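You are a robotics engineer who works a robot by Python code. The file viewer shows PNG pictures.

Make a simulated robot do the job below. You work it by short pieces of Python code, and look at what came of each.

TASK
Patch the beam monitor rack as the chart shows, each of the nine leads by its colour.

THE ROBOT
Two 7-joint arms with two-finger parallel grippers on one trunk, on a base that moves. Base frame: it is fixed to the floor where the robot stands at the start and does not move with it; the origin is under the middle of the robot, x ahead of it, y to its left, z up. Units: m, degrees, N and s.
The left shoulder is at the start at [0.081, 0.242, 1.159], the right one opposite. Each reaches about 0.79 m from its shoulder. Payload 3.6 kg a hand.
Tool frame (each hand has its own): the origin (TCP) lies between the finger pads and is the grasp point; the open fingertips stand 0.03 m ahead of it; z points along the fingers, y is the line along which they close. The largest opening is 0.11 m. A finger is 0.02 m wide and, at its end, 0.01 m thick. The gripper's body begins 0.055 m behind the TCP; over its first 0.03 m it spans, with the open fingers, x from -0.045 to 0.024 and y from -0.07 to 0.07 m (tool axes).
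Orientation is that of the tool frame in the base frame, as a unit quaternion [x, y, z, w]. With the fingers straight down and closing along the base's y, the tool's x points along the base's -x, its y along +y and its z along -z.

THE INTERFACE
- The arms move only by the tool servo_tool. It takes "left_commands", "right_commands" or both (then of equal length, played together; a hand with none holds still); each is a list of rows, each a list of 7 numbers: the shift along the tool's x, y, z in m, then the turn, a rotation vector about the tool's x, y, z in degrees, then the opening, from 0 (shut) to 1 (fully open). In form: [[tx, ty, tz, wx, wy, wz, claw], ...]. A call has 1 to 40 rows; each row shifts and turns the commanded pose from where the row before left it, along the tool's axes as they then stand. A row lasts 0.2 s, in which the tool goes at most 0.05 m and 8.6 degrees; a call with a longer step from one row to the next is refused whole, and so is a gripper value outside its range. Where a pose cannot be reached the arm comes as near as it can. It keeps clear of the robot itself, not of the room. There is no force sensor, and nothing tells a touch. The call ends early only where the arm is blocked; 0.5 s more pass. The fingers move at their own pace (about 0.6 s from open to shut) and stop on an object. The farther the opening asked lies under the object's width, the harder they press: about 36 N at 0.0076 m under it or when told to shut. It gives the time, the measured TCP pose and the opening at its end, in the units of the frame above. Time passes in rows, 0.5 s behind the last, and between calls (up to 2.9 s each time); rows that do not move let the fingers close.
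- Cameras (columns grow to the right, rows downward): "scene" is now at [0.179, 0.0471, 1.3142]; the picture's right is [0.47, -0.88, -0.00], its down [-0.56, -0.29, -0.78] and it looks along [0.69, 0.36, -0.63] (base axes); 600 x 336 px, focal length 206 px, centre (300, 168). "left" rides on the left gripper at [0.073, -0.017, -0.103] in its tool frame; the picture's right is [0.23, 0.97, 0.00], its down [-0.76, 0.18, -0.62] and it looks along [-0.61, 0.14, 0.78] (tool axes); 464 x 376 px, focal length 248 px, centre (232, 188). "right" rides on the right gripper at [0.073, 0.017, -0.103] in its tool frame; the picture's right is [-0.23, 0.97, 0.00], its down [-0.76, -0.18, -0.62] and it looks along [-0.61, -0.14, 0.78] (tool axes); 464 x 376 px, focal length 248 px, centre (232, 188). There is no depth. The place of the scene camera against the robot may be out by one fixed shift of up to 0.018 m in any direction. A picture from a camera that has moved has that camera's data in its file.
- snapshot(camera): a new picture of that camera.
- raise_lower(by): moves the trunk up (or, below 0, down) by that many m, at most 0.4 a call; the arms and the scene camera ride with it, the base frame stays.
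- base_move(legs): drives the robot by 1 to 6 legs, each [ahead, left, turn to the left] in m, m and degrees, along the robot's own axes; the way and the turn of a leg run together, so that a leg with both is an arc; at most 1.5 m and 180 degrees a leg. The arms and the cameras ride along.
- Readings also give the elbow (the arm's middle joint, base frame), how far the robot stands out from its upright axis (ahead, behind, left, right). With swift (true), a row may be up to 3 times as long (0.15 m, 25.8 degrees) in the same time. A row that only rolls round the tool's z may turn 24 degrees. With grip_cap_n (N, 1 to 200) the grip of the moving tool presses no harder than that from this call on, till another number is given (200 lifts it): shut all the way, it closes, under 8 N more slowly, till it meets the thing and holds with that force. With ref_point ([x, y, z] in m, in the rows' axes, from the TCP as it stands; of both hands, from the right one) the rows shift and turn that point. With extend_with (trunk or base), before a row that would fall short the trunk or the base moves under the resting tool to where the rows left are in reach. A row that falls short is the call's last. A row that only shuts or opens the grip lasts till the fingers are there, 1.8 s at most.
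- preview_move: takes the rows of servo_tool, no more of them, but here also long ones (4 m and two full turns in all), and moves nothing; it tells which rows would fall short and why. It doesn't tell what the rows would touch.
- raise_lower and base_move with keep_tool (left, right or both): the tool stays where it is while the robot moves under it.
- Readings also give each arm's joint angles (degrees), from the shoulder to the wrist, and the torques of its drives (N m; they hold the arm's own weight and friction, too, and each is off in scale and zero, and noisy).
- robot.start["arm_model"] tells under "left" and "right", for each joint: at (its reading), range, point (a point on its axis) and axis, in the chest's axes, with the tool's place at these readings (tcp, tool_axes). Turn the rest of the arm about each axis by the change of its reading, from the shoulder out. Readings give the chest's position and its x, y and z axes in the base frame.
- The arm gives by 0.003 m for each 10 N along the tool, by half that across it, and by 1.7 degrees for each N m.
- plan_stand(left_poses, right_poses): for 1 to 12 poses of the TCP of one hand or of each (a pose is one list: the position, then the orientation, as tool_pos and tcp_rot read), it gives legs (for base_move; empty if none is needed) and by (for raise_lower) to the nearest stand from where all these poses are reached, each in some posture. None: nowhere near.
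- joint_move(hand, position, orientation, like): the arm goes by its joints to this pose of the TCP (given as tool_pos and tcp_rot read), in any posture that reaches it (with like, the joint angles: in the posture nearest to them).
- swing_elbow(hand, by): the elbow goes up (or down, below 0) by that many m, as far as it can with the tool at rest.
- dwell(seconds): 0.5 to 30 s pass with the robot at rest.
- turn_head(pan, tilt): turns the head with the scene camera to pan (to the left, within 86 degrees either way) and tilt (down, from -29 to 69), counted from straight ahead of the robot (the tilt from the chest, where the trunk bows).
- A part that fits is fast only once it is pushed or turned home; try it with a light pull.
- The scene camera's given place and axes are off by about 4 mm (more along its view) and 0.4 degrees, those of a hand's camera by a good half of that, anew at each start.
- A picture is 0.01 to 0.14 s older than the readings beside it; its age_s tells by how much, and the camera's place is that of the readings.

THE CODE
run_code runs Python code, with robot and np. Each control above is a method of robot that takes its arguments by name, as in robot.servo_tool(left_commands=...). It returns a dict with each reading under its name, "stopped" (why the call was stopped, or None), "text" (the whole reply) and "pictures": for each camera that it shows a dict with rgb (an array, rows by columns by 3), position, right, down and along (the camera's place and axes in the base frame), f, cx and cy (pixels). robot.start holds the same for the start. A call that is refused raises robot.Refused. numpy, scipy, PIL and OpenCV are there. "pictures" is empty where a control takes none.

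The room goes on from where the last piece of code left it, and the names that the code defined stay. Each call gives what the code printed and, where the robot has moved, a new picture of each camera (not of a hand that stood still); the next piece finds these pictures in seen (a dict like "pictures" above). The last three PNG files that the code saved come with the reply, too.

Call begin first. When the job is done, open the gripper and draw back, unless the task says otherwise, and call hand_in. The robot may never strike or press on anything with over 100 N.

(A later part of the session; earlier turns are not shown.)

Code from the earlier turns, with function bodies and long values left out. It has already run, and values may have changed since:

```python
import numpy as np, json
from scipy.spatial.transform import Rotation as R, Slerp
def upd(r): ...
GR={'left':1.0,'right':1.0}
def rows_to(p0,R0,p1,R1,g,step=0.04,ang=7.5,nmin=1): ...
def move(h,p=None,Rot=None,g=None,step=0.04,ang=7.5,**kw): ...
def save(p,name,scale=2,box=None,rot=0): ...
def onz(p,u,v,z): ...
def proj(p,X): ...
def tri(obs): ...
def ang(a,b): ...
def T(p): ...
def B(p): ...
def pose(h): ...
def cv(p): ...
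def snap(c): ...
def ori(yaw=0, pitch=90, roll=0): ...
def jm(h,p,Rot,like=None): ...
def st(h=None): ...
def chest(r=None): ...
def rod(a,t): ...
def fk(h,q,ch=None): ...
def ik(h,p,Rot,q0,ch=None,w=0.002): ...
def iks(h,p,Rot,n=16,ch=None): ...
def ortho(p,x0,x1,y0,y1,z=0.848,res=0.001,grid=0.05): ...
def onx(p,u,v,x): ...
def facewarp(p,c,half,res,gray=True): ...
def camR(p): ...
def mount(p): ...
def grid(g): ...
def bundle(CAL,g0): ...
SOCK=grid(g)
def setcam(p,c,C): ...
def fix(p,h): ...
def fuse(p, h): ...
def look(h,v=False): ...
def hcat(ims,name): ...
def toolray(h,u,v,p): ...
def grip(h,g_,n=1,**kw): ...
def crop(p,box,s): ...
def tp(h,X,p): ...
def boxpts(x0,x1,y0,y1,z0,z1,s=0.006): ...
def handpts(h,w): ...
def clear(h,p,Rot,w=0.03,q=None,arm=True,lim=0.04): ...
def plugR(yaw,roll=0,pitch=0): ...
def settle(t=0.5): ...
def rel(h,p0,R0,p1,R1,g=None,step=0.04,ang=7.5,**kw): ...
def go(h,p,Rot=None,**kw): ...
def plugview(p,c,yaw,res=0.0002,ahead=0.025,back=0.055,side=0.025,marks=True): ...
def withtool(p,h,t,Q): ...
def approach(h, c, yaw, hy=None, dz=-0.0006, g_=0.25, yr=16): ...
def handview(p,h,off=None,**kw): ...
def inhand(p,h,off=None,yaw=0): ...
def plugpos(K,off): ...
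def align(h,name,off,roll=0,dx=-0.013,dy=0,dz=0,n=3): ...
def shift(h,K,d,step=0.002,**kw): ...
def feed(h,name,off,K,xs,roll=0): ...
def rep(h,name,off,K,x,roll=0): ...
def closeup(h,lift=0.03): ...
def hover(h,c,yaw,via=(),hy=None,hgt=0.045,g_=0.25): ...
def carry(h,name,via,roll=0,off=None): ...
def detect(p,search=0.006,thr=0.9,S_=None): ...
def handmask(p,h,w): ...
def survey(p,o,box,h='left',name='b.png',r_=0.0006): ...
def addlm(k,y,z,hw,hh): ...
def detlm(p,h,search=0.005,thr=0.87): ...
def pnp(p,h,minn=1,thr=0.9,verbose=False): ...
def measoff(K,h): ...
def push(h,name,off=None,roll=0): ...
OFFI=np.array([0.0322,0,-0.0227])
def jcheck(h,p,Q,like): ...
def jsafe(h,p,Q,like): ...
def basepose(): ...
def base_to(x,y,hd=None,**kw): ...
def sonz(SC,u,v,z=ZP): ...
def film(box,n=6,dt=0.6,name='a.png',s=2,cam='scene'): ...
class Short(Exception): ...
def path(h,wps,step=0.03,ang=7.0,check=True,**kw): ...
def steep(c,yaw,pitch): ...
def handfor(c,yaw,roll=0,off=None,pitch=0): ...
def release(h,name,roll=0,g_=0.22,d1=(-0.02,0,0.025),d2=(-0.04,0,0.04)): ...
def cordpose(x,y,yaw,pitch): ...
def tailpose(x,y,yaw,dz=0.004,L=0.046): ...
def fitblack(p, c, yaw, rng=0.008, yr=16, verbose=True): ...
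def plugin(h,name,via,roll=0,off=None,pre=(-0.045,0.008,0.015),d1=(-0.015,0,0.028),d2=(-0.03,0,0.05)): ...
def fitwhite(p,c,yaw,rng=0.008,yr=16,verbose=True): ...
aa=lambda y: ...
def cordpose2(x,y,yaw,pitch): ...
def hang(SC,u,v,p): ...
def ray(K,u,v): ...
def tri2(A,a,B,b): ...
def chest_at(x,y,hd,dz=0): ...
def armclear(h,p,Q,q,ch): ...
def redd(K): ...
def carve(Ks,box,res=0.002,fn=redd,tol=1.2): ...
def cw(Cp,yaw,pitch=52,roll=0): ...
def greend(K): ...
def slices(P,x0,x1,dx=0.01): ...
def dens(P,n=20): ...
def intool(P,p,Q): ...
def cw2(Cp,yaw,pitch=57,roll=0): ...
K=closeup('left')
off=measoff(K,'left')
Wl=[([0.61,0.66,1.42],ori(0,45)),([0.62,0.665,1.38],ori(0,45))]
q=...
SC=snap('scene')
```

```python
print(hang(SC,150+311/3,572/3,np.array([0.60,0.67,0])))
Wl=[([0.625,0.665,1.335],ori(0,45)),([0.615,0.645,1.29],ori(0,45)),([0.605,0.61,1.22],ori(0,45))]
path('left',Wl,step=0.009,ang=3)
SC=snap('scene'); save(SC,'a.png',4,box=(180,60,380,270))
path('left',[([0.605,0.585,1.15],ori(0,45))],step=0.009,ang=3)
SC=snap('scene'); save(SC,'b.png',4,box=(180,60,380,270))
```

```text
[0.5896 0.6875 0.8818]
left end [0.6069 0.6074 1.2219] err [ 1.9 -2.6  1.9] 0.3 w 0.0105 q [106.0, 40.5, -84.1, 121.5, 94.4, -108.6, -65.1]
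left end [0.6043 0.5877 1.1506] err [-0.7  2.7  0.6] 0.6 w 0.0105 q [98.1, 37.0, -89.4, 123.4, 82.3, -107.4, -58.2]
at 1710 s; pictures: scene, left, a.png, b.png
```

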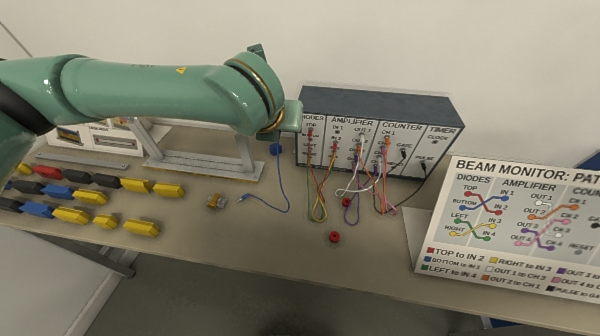

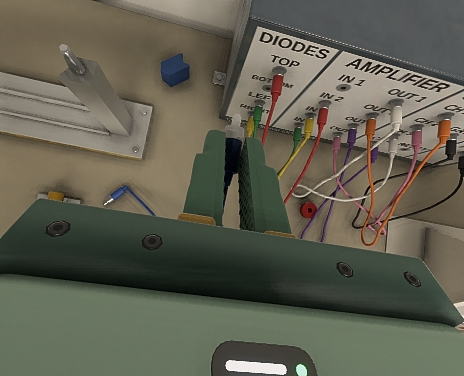

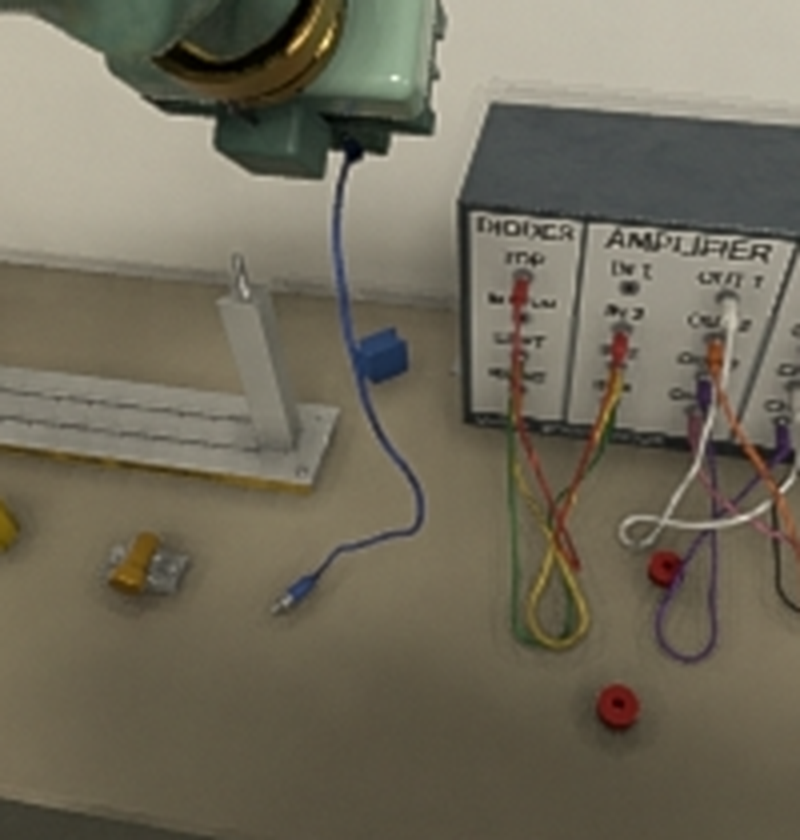

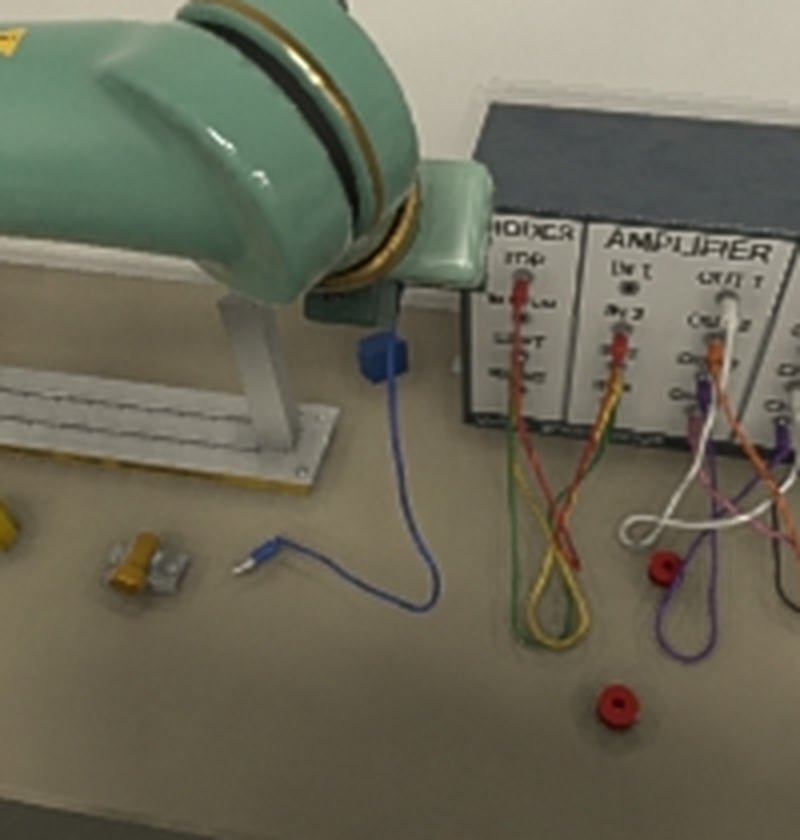

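```python
ROLL=-42; n='BOTTOM'; ys,zs=SOCK[n][1],SOCK[n][2]
K=look('left'); off=measoff(K,'left')+[0,0,-0.0003]
Wl=[([0.62,0.59,1.10],R.from_euler('x',-20,degrees=True)*ori(0,45)),handfor([0.69,ys+0.06,zs+0.045],0,ROLL,off=off),handfor([0.725,ys+0.047,zs+0.02],0,ROLL,off=off),handfor([0.737,ys+0.032,zs+0.012],0,ROLL,off=off),handfor(SOCK[n]+[-0.017,0,0],0,ROLL,off=off)]
q=None
for pp,QQ in Wl: q=clear('left',pp,QQ,w=0.011,q=q)
pp,QQ=handfor(SOCK[n],0,ROLL,off=off); P_=plugR(0,ROLL)
clear('left',pp+P_.apply((-0.008,0,0.03)),QQ,w=0.02,q=q); clear('left',pp+P_.apply((-0.038,0,0.08)),QQ,w=0.02,q=q)
```

```text
in-hand shift mm 2.9 edge 0.172
clear {} (array([ 80.,  45., -80., 123.,  62., -83., -65.]), np.float64(0.0))
clear {} (array([ 63.,  51., -73., 112.,  47., -46., -75.]), np.float64(0.0))
clear {'fing-rack': 38, 'body-post': 29, 'cam-post': 23} (array([ 59.,  44., -68., 102.,  48., -43., -84.]), np.float64(0.0))
clear {'fing-rack': 26, 'body-post': 35, 'cam-post': 28} (array([ 59.,  40., -67.,  98.,  48., -43., -85.]), np.float64(0.0))
clear {'fing-rack': 24} (array([ 57.,  34., -67.,  95.,  43., -45., -83.]), np.float64(0.0))
clear {'fing-rack': 15, 'body-post': 39} (array([ 60.,  37., -67.,  95.,  49., -45., -86.]), np.float64(0.0))
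clear {'body-post': 29} (array([ 60.,  46., -63., 107.,  55., -50., -84.]), np.float64(0.0))
at 1711 s; pictures: none, as the robot has not moved
```

```python
path('left',Wl[:2],step=0.01,ang=3)
SC=snap('scene'); save(SC,'a.png',4,box=(180,60,380,270))
path('left',Wl[2:],step=0.006,ang=3); settle()
K=align('left',n,off,ROLL); measoff(K,'left'); save(K,'b.png',2)
SC=snap('scene'); save(SC,'c.png',4,box=(180,60,380,270))
```

```text
left end [0.6545 0.6114 1.0472] err [-0.4 -1.  -0.2] 0.5 w 0.0105 q [69.2, 52.0, -80.0, 112.4, 44.9, -43.7, -70.7]
left end [0.7029 0.5545 1.0021] err [-0.5  2.1 -0.3] 0.2 w 0.0105 q [66.7, 36.9, -80.5, 95.1, 39.7, -39.9, -72.2]
aligned [-12.36   0.01  -0.5 ] n 10 ang 0.14
in-hand shift mm 3.0 edge 0.158
at 1722 s; pictures: scene, left, a.png, b.png, c.png
```

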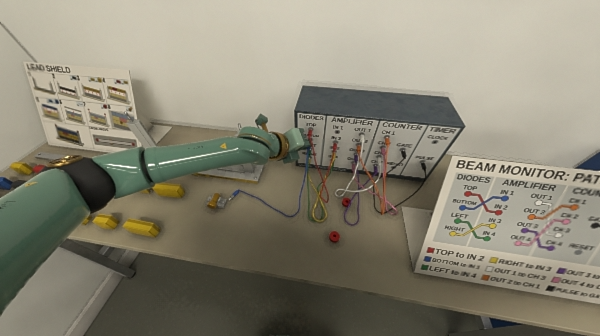

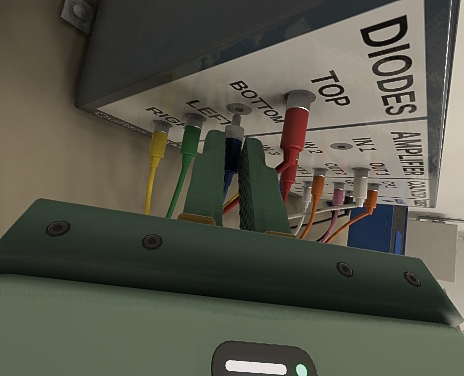

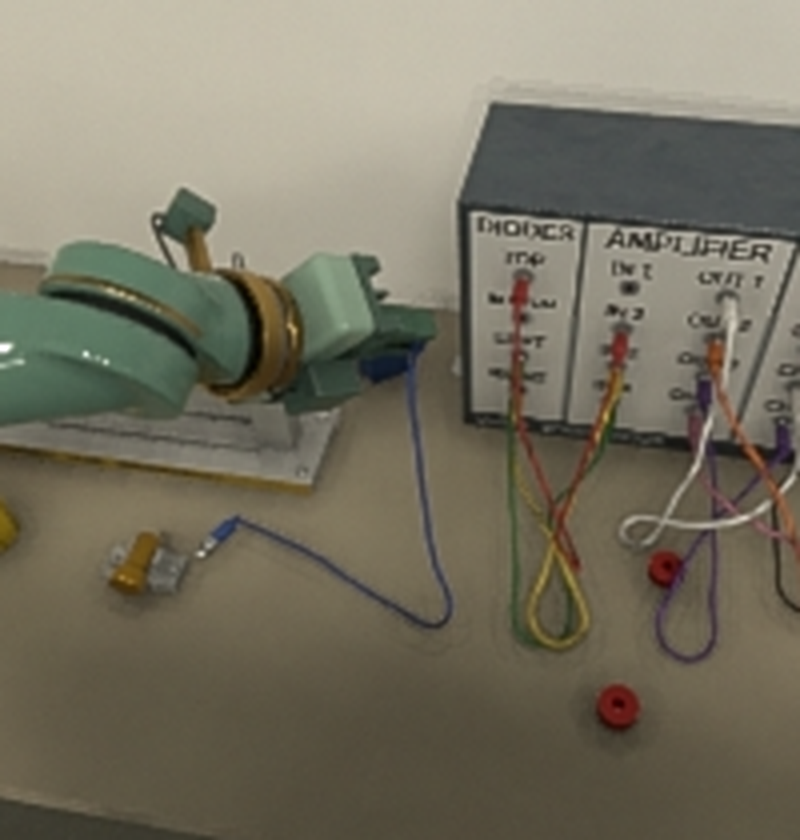

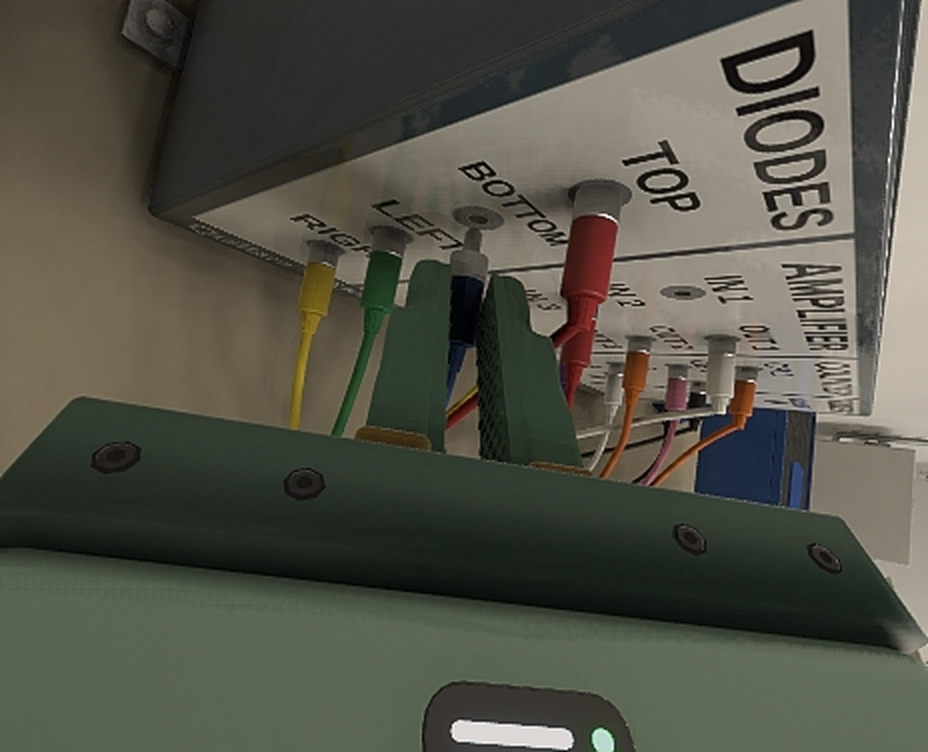

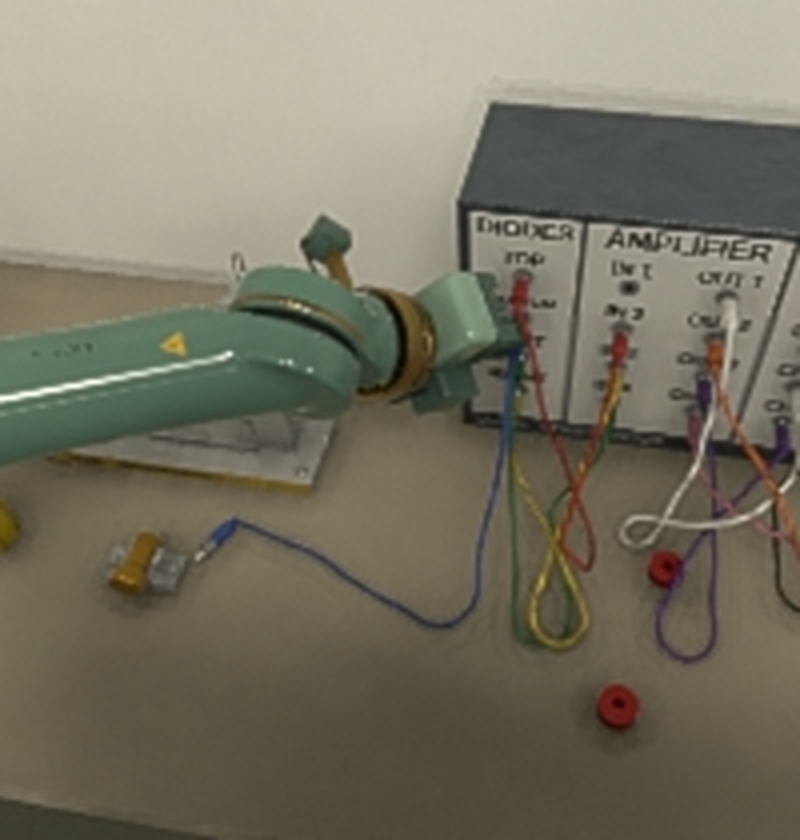

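```python
K,ok=push('left',n,off,ROLL)
if ok: K=release('left',n,ROLL,g_=0.18,d1=(-0.008,0,0.03),d2=(-0.03,0,0.04))
save(K,'c.png',2)
```

```text
seat 0.41 pull moved 0.07
-10.0>(-9.6 0.1 0.3)n10 -8.0>(-8.8 -0.2 0.2)n11 -6.0>(-7.6 -0.3 0.2)n9 -4.0>(-6.4 -0.3 0.1)n8 -2.0>(-5.1 -0.4 0.2)n8 0.0>(-4.6 -0.3 0.2)n8 2.0>(-3.5 -0.4 0.2)n7 4.0>(0.4 -0.4 0.2)n8 6.0>(0.4 -0.3 0.2)n8 0.4>(0.4 -0.3 0.2)n8 -1.4>(0.3 -0.3 0.1)n7 3.0>(0.4 -0.4 0.2)n8 0.7>(0.3 -0.3 0.2)n8
BOTTOM OK
at 1742 s; pictures: scene, left, a.png, b.png, c.png
```

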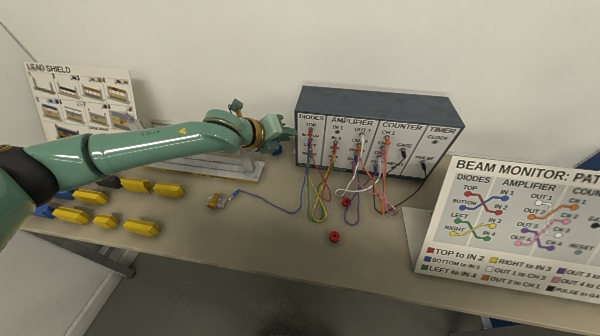

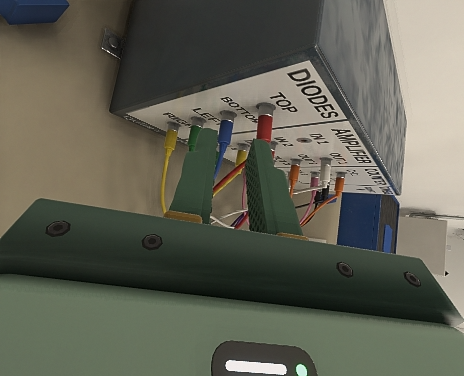

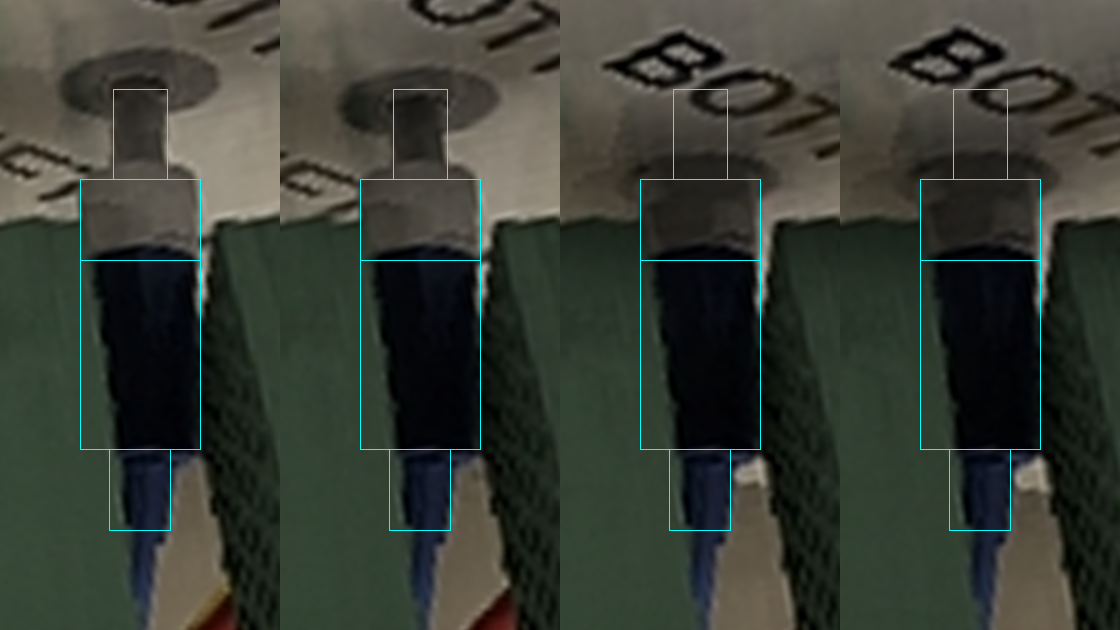

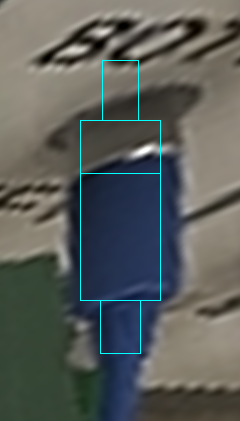

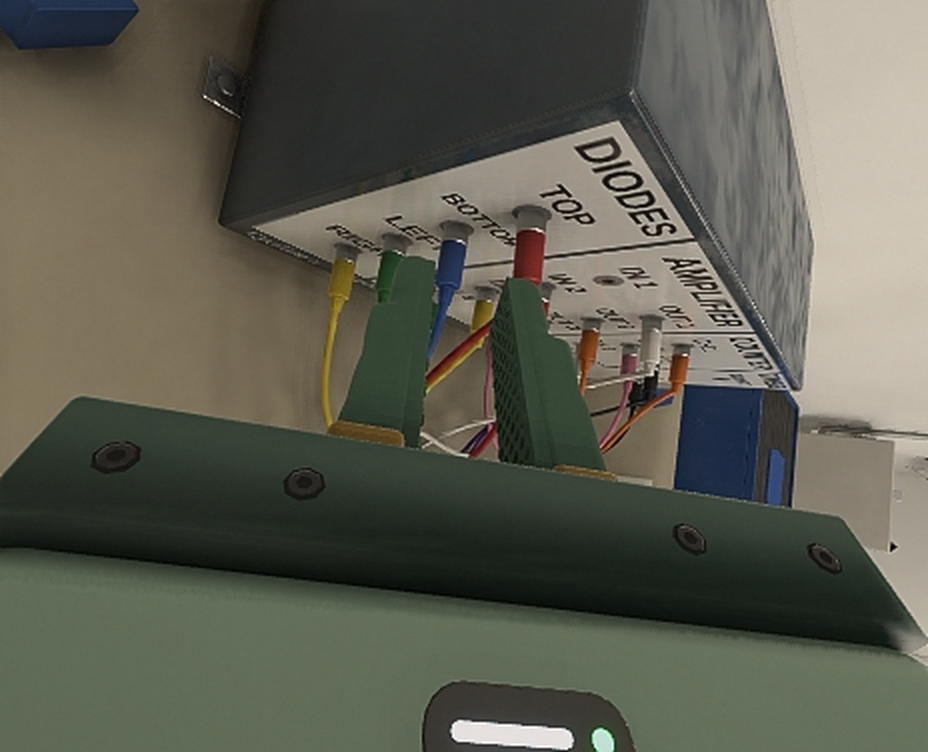

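```python
path('left',[([0.63,0.585,1.10],R.from_euler('x',-15,degrees=True)*ori(0,45))],step=0.02,ang=5)
GR['left']=0.5
pp,QQ=np.array([0.705,0.47,1.06]),ori(0,55); clear('left',pp,QQ,w=0.055)
path('left',[([0.66,0.49,1.09],ori(0,50)),(pp,QQ)],step=0.015,ang=5)
settle(); K=look('left'); print(K['n'],K['position']); save(K,'a.png',2)
hcat([plugview(K,SOCK[s],0,res=0.00012,ahead=0.012,back=0.04,side=0.014) for s in ['TOP','IN2','OUT1','OUT2','CH1','CH2']],'b.png')
```

```text
left end [0.6292 0.5838 1.0986] err [-0.8 -1.2 -1.4] 0.3 w 0.0194 q [86.3, 41.7, -86.8, 119.6, 64.2, -85.3, -64.0]
clear {'fing-rack': 25} (array([ 83.,   9., -82.,  78.,  74., -96., -80.]), np.float64(0.0))
left end [0.705  0.4696 1.062 ] err [-0.  -0.4  2. ] 0.4 w 0.0547 q [88.6, 9.0, -89.5, 77.4, 78.0, -91.4, -79.0]
11 [0.7075 0.4875 1.1887]
at 1746 s; pictures: scene, left, a.png, b.png
```

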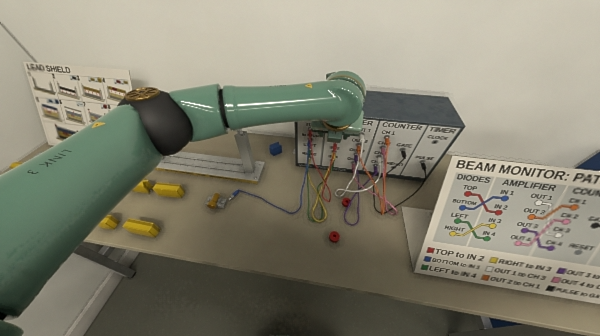

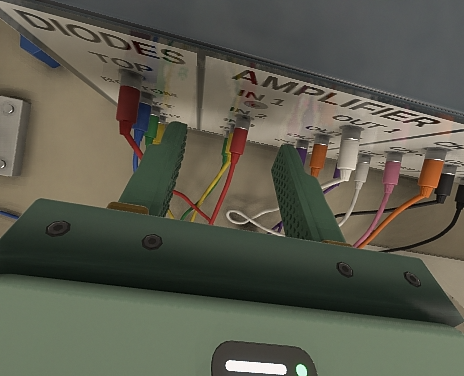

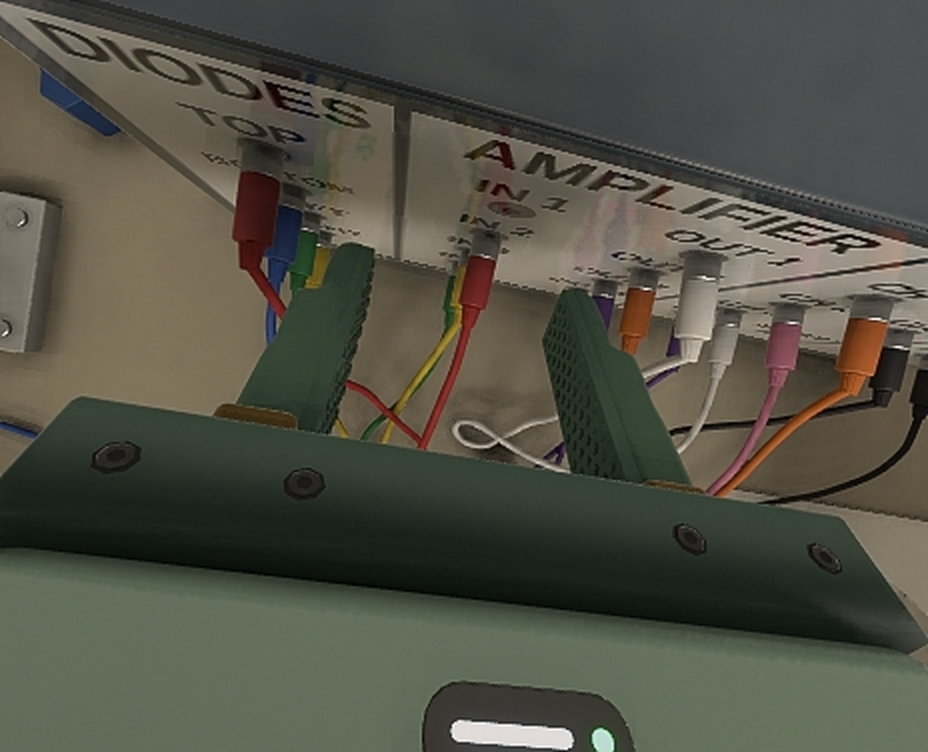

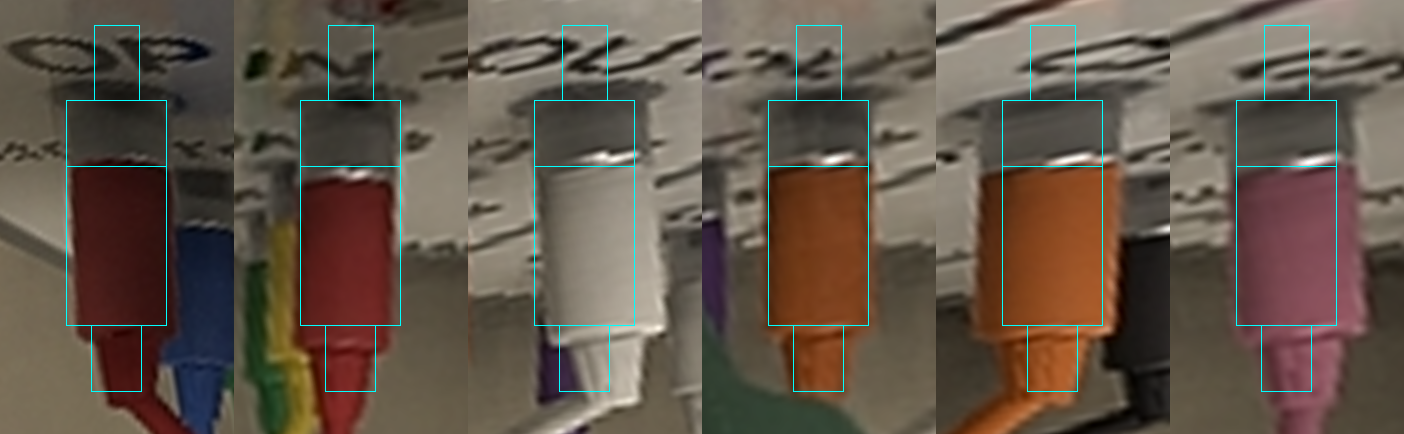

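```python
offr=OFFI+[0.003,0,-0.0003]
pp,QQ=handfor(SOCK['IN2']+[-0.0017,0,0],0,0,off=offr)
GR['left']=0.2
path('left',[(pp+[-0.035,0,0.05],QQ),(pp+[-0.012,0,0.02],QQ)],step=0.012,ang=4); settle()
K=look('left'); rel('left',*K['tool'],pp+[-0.004,0,0.006],QQ,step=0.008); settle(); K=look('left')
K=align('left','IN2',offr,0,dx=-0.0017)
K0=K; grip('left',0.14); print(grip('left',0.0,2)); settle(); K=look('left'); o1=measoff(K,'left')
print((plugpos(K,offr)[0]-SOCK['IN2'])*1000)
hcat([inhand(K0,'left',offr),inhand(K,'left',offr),plugview(K,SOCK['IN2'],0,res=0.0001,ahead=0.018,back=0.045,side=0.014)],'a.png')
```

```text
left end [0.7072 0.4572 1.0282] err [ 0.5 -0.8 -0.1] 0.2 w 0.0215 q [84.6, 8.2, -94.6, 80.0, 60.9, -86.2, -71.6]
aligned [-1.67 -0.13 -0.08] n 7 ang 0.24
0.0103
in-hand shift mm 3.4 edge 0.142
[-2.221  -0.4693  0.4943]
at 1753 s; pictures: scene, left, a.png
```

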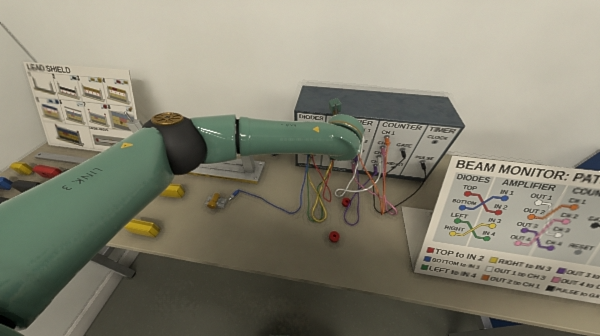

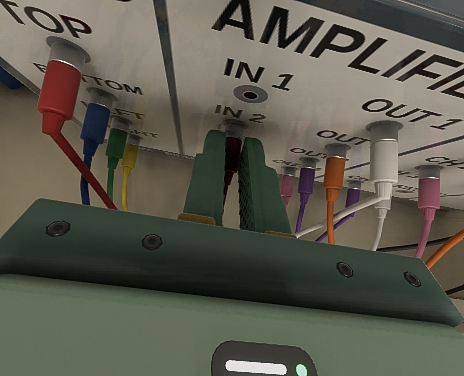

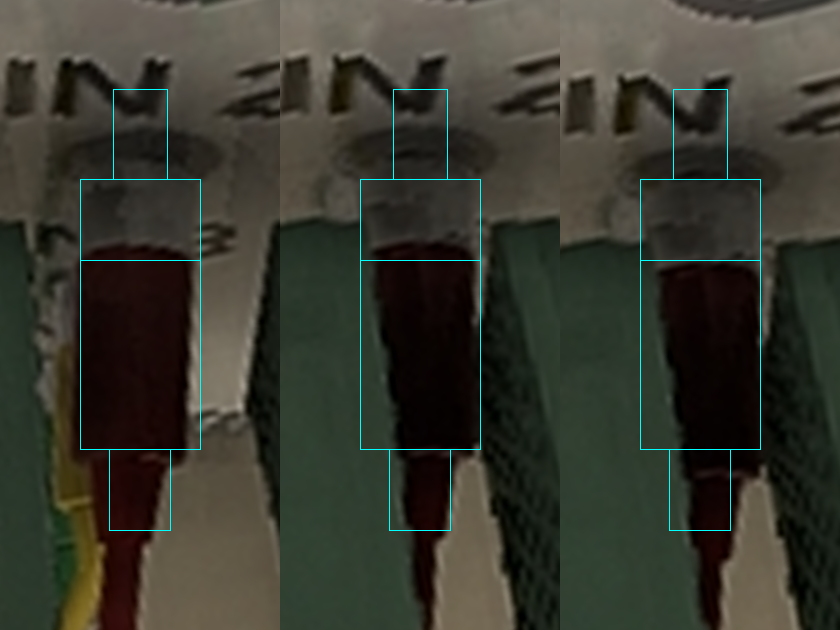

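```python
offr=o1+[0,0,-0.0003]
E=lambda K:(plugpos(K,offr)[0]-SOCK['IN2'])*1000
cmd=E(K); print(cmd); ims=[]
for i in range(4):
    K=shift('left',K,np.array([0.002,0,0])); cmd=cmd+[2,0,0]; print(round(cmd[0],1),np.round(E(K),2),K['n'],round(np.degrees((K['tool'][1].inv()*QQ).magnitude()),2)); measoff(K,'left')
    ims.append(plugview(K,SOCK['IN2'],0,res=0.0001,ahead=0.018,back=0.045,side=0.014))
hcat(ims,'a.png')
```

```text
[-1.821  -0.4686  0.4944]
0.2 [-1.83 -0.43  0.54] 7 0.37
in-hand shift mm 3.4 edge 0.148
2.2 [-0.96 -0.36  0.58] 8 0.5
in-hand shift mm 3.4 edge 0.146
4.2 [ 0.23 -0.37  0.57] 8 0.52
in-hand shift mm 3.4 edge 0.132
6.2 [ 0.33 -0.39  0.6 ] 8 0.68
in-hand shift mm 3.4 edge 0.137
at 1758 s; pictures: scene, a.png
```

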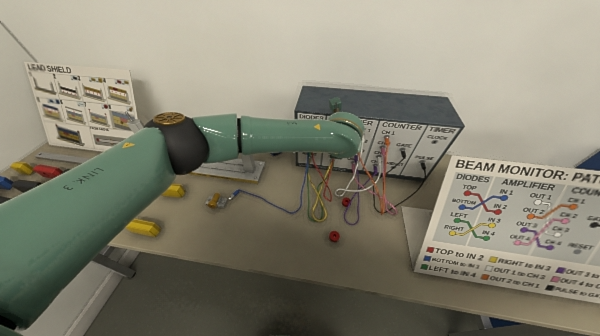

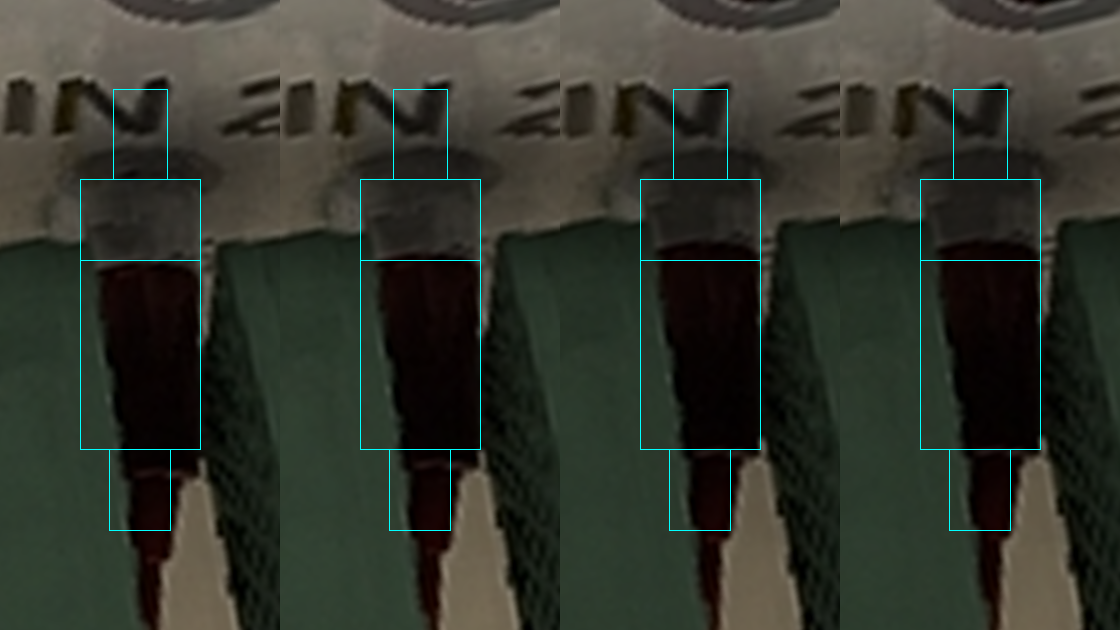

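```python
seat=E(K)[0]
for d in (seat-cmd[0],-1.8,4.4,-2.3):
    K=shift('left',K,np.array([d/1000,0,0])); cmd=cmd+[d,0,0]; print(round(cmd[0],1),np.round(E(K),2))
K=release('left','IN2',0,d1=(-0.015,0,0.028),d2=(-0.012,0,0.03))
grip('left',0.5,2); settle(); K=look('left'); print(K['n'],K['position'])
hcat([plugview(K,SOCK[s],0,res=0.00012,ahead=0.012,back=0.04,side=0.014) for s in ['TOP','IN2','OUT1','OUT2','CH1','CH2']],'a.png')
```

```text
0.3 [ 0.27 -0.38  0.56]
-1.5 [ 0.26 -0.34  0.53]
2.9 [ 0.32 -0.32  0.55]
0.6 [ 0.22 -0.3   0.51]
16 [0.6733 0.4756 1.1912]
at 1768 s; pictures: scene, left, b.png, a.png
```

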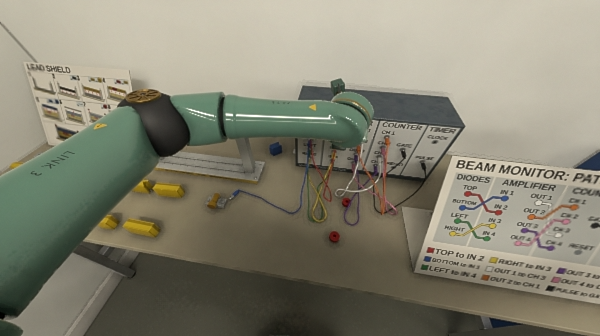

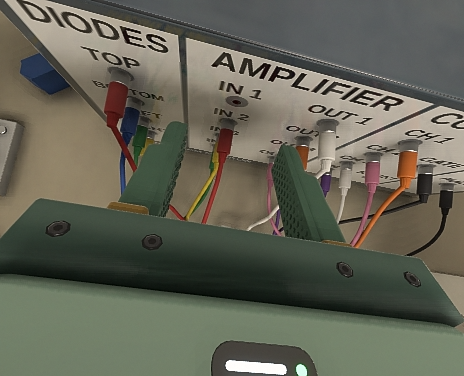

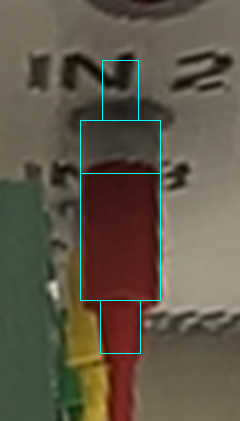

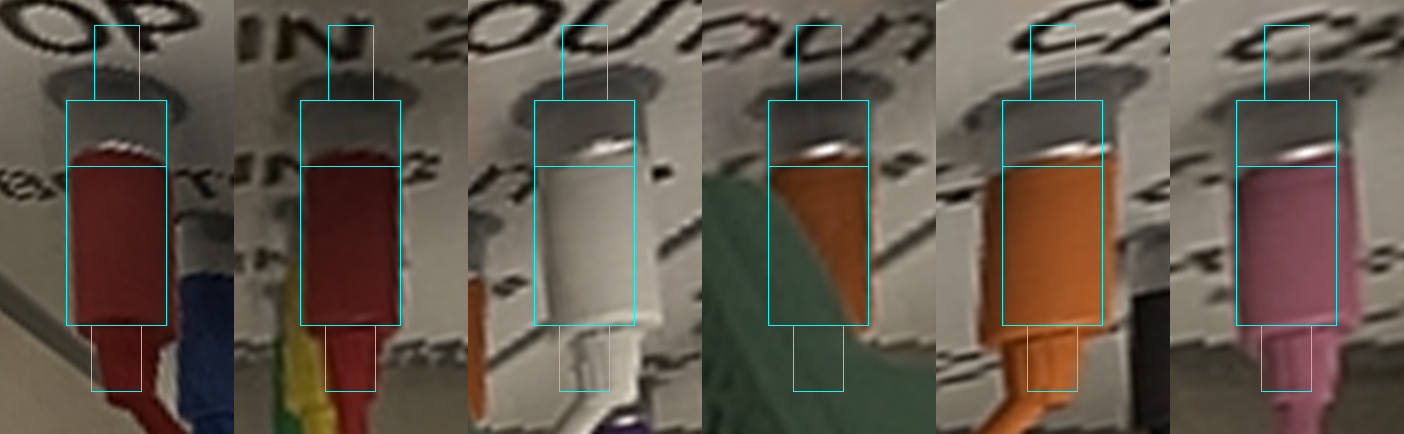

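```python
GR['left']=0.4
pp,QQ=np.array([0.55,0.665,1.0]),ori(20,55); clear('left',pp,QQ,w=0.045)
path('left',[([0.62,0.54,1.11],ori(0,48)),([0.56,0.63,1.07],ori(10,52)),(pp,QQ)],step=0.025,ang=5)
settle(); K=look('left'); ortho(K,0.48,0.72,0.52,0.84,z=0.857,res=0.0004,grid=0.02).save('a.png')
SC=snap('scene'); save(SC,'b.png',4,box=(180,100,380,270))
```

```text
clear {} (array([  75.,   46.,  -91.,  127.,   74., -116.,  -39.]), np.float64(0.0))
left end [0.5496 0.6622 0.9989] err [-0.4 -2.8 -1.1] 0.3 w 0.0434 q [84.6, 44.2, -101.6, 126.4, 74.4, -109.4, -36.6]
at 1772 s; pictures: scene, left, a.png, b.png
```

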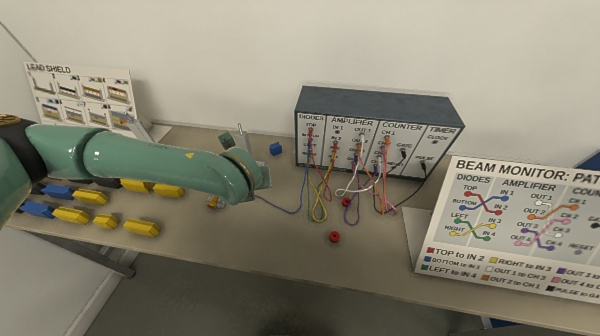

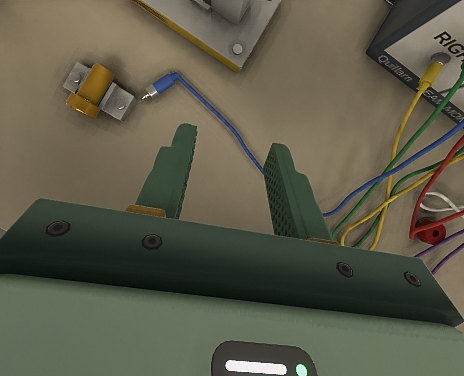

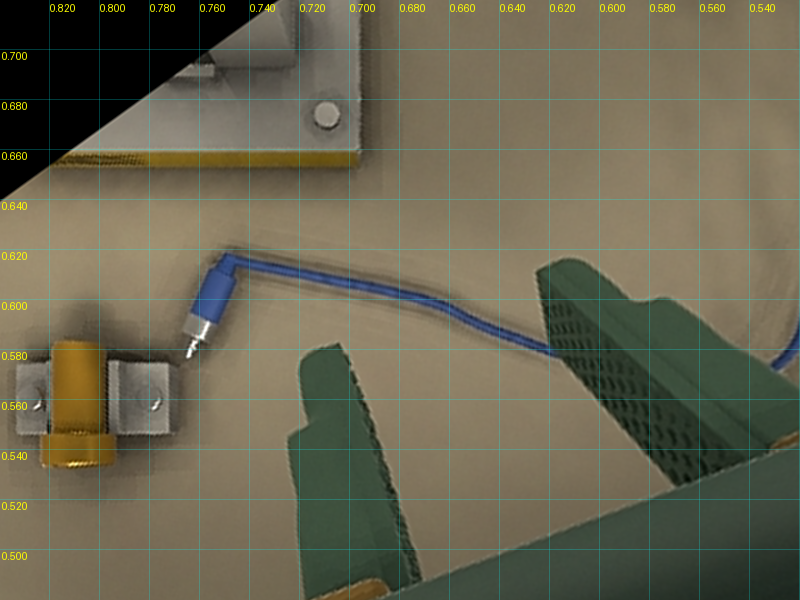

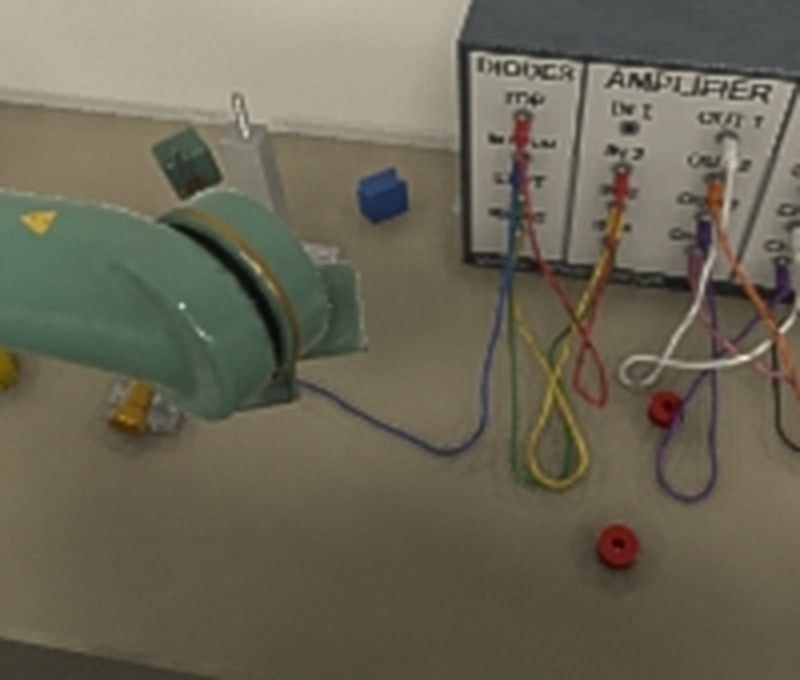

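```python
for yaw,pit in [(75,60),(70,70),(65,60)]:
    p,Q=cordpose(0.6065,0.70,yaw,pit); print(yaw,pit,p); q=clear('left',p,Q,w=0.016); clear('left',p+[0,0,0.09],Q,w=0.016,q=q)
    p,Q=cordpose(0.57,0.645,yaw,pit); clear('left',p,Q,w=0.016,q=q)
```

```text
75 60 [0.6044 0.6921 0.882 ]
clear {'fing-post': 21} (array([  70.,   27.,  -93.,   83.,   87., -117.,   -4.]), np.float64(0.0))
clear {} (array([  87.,   30., -102.,   93.,  104., -121.,    3.]), np.float64(0.0))
clear {} (array([  73.,   21., -100.,   87.,   94., -120.,    9.]), np.float64(0.0))
70 70 [0.6055 0.6974 0.8828]
clear {'fing-post': 19, 'body-post': 35, 'cam-post': 39} (array([  66.,   32.,  -85.,   86.,   85., -109.,  -18.]), np.float64(0.0))
clear {'body-post': 35} (array([  79.,   36.,  -88.,   95.,  101., -119.,  -10.]), np.float64(0.0))
clear {} (array([  69.,   28.,  -92.,   92.,   89., -112.,   -4.]), np.float64(0.0))
65 60 [0.603  0.6926 0.882 ]
clear {'fing-post': 22} (array([  67.,   30.,  -91.,   88.,   80., -115.,  -13.]), np.float64(0.0))
clear {} (array([  85.,   33., -100.,   98.,   98., -119.,   -6.]), np.float64(0.0))
clear {} (array([  71.,   24.,  -98.,   92.,   87., -119.,    1.]), np.float64(0.0))
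at 1772 s; pictures: none, as the robot has not moved
```

```python
p,Q=cordpose(0.6062,0.70,70,60)
GR['left']=0.15
path('left',[(p+[-0.02,-0.02,0.10],Q),(p+[0,0,0.025],Q)],step=0.02,ang=5); settle(); K=look('left')
ortho(K,0.56,0.66,0.66,0.78,z=0.855,res=0.0002,grid=0.01).save('a.png')
path('left',[(p+[0,0,0.0005],Q)],step=0.008); settle(); K0=look('left'); save(K0,'b.png',2)
```

```text
left end [0.6035 0.6943 0.9085] err [0.1 2.  1.5] 0.3 w 0.0164 q [79.1, 29.0, -103.2, 89.1, 91.1, -111.8, -5.4]
left end [0.6021 0.6929 0.8808] err [-1.3  0.6 -1.7] 0.5 w 0.0164 q [76.0, 27.7, -103.3, 85.8, 87.3, -108.2, -6.7]
at 1777 s; pictures: scene, left, a.png, b.png
```

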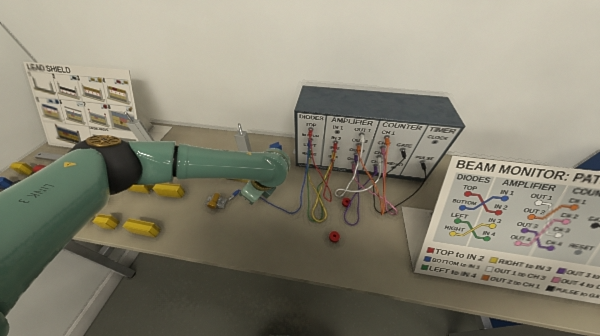

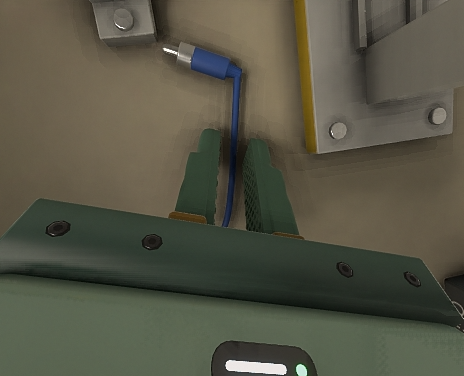

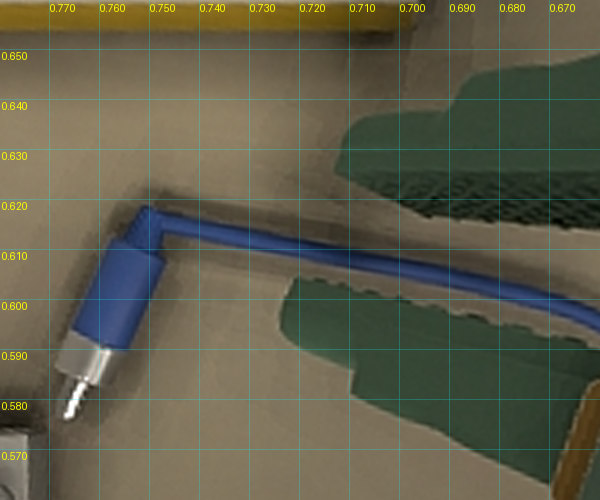

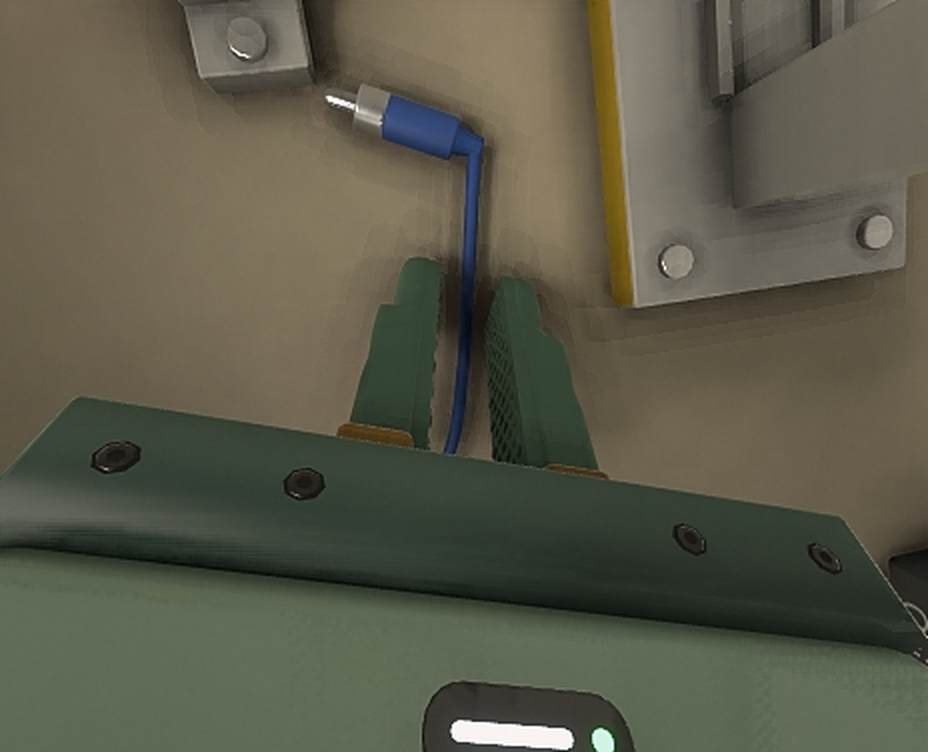

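```python
print(grip('left',0.01,3))
p1,Q1=cordpose(0.607,0.68,70,60); p2,Q2=cordpose(0.61,0.65,70,60)
path('left',[(p1+[0,0,0.02],Q1),(p2+[0,0,0.085],Q2)],step=0.008); upd(robot.dwell(seconds=1.0))
K=look('left'); save(K,'a.png',2); SC=snap('scene'); save(SC,'b.png',6,box=(200,120,340,250))
```

```text
0.0023
left end [0.6074 0.6412 0.967 ] err [ 0.2 -1.1  0. ] 0.3 w 0.0023 q [86.3, 22.6, -102.4, 89.6, 104.2, -120.6, 2.0]
at 1783 s; pictures: scene, left, a.png, b.png
```

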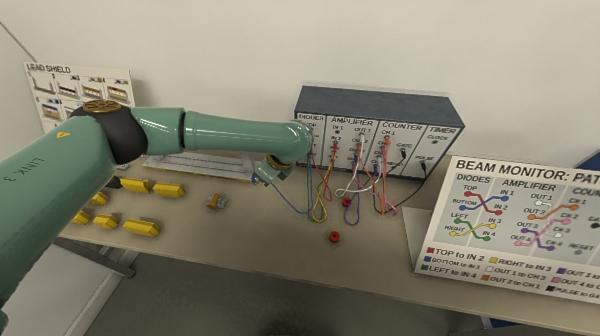

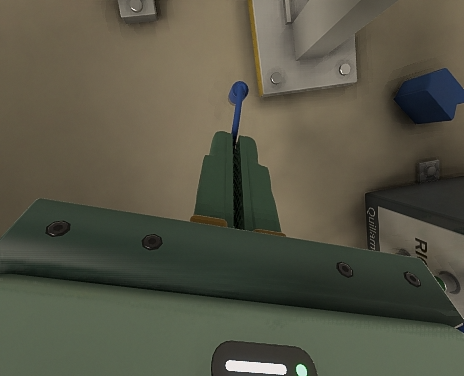

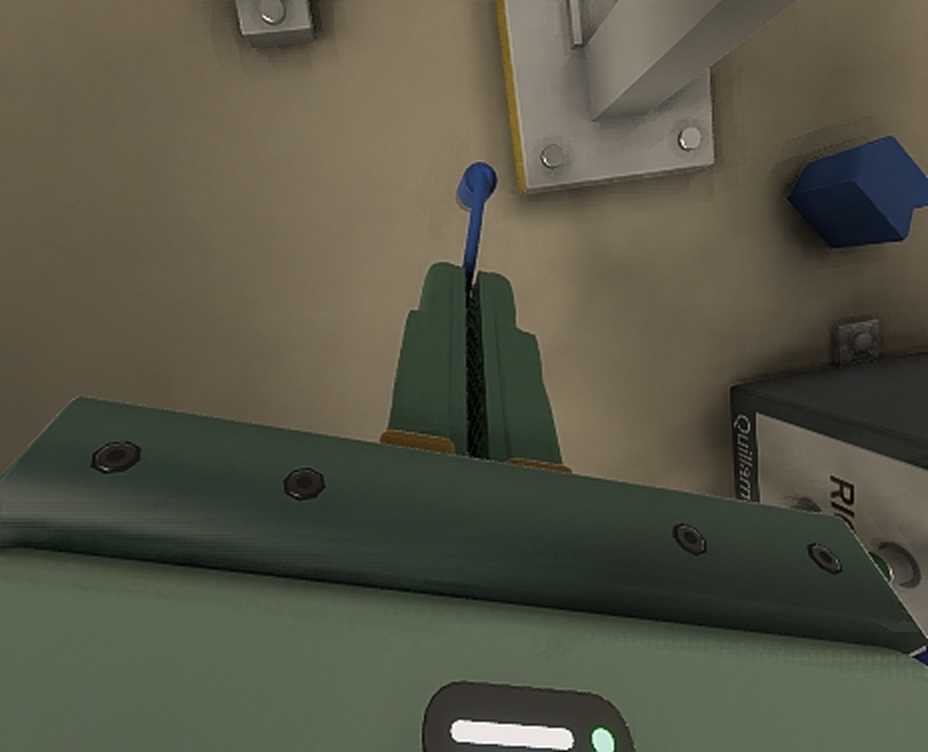

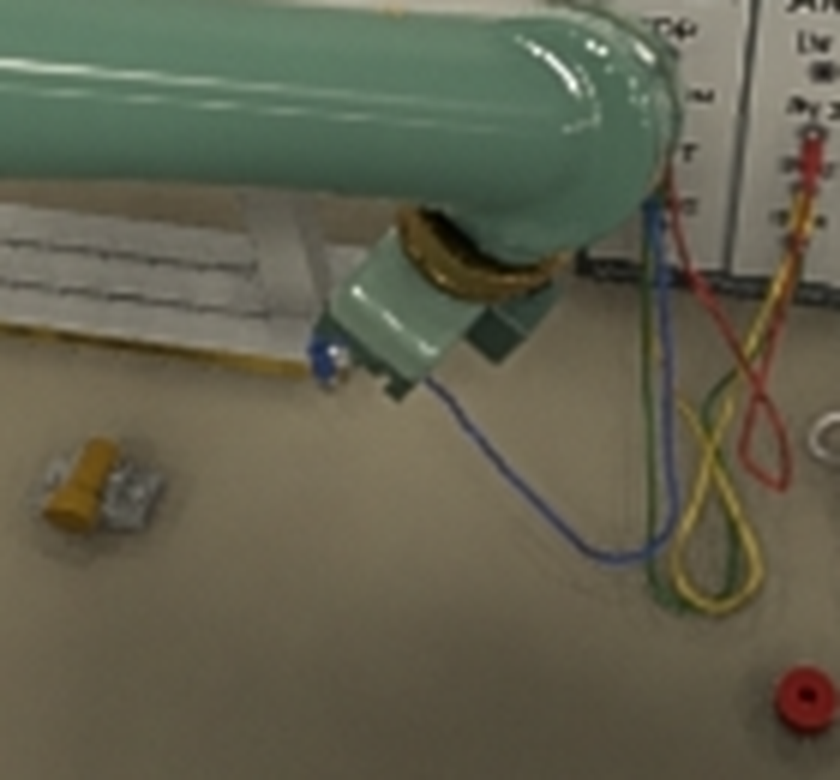

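```python
Wl=[]
for x,dz in [(0.61,0.058),(0.603,0.046),(0.585,0.036),(0.568,0.02),(0.556,0.003)]:
    pp,QQ=cordpose(x,0.65,70,60); Wl.append((pp+[0,0,dz],QQ))
path('left',Wl,step=0.005); settle()
K=look('left'); save(K,'a.png',2)
```

```text
left end [0.5549 0.6421 0.8836] err [ 1.7 -0.1 -1.4] 0.4 w 0.0023 q [77.1, 23.4, -107.1, 94.5, 92.8, -115.2, 8.3]
at 1788 s; pictures: scene, left, a.png
```

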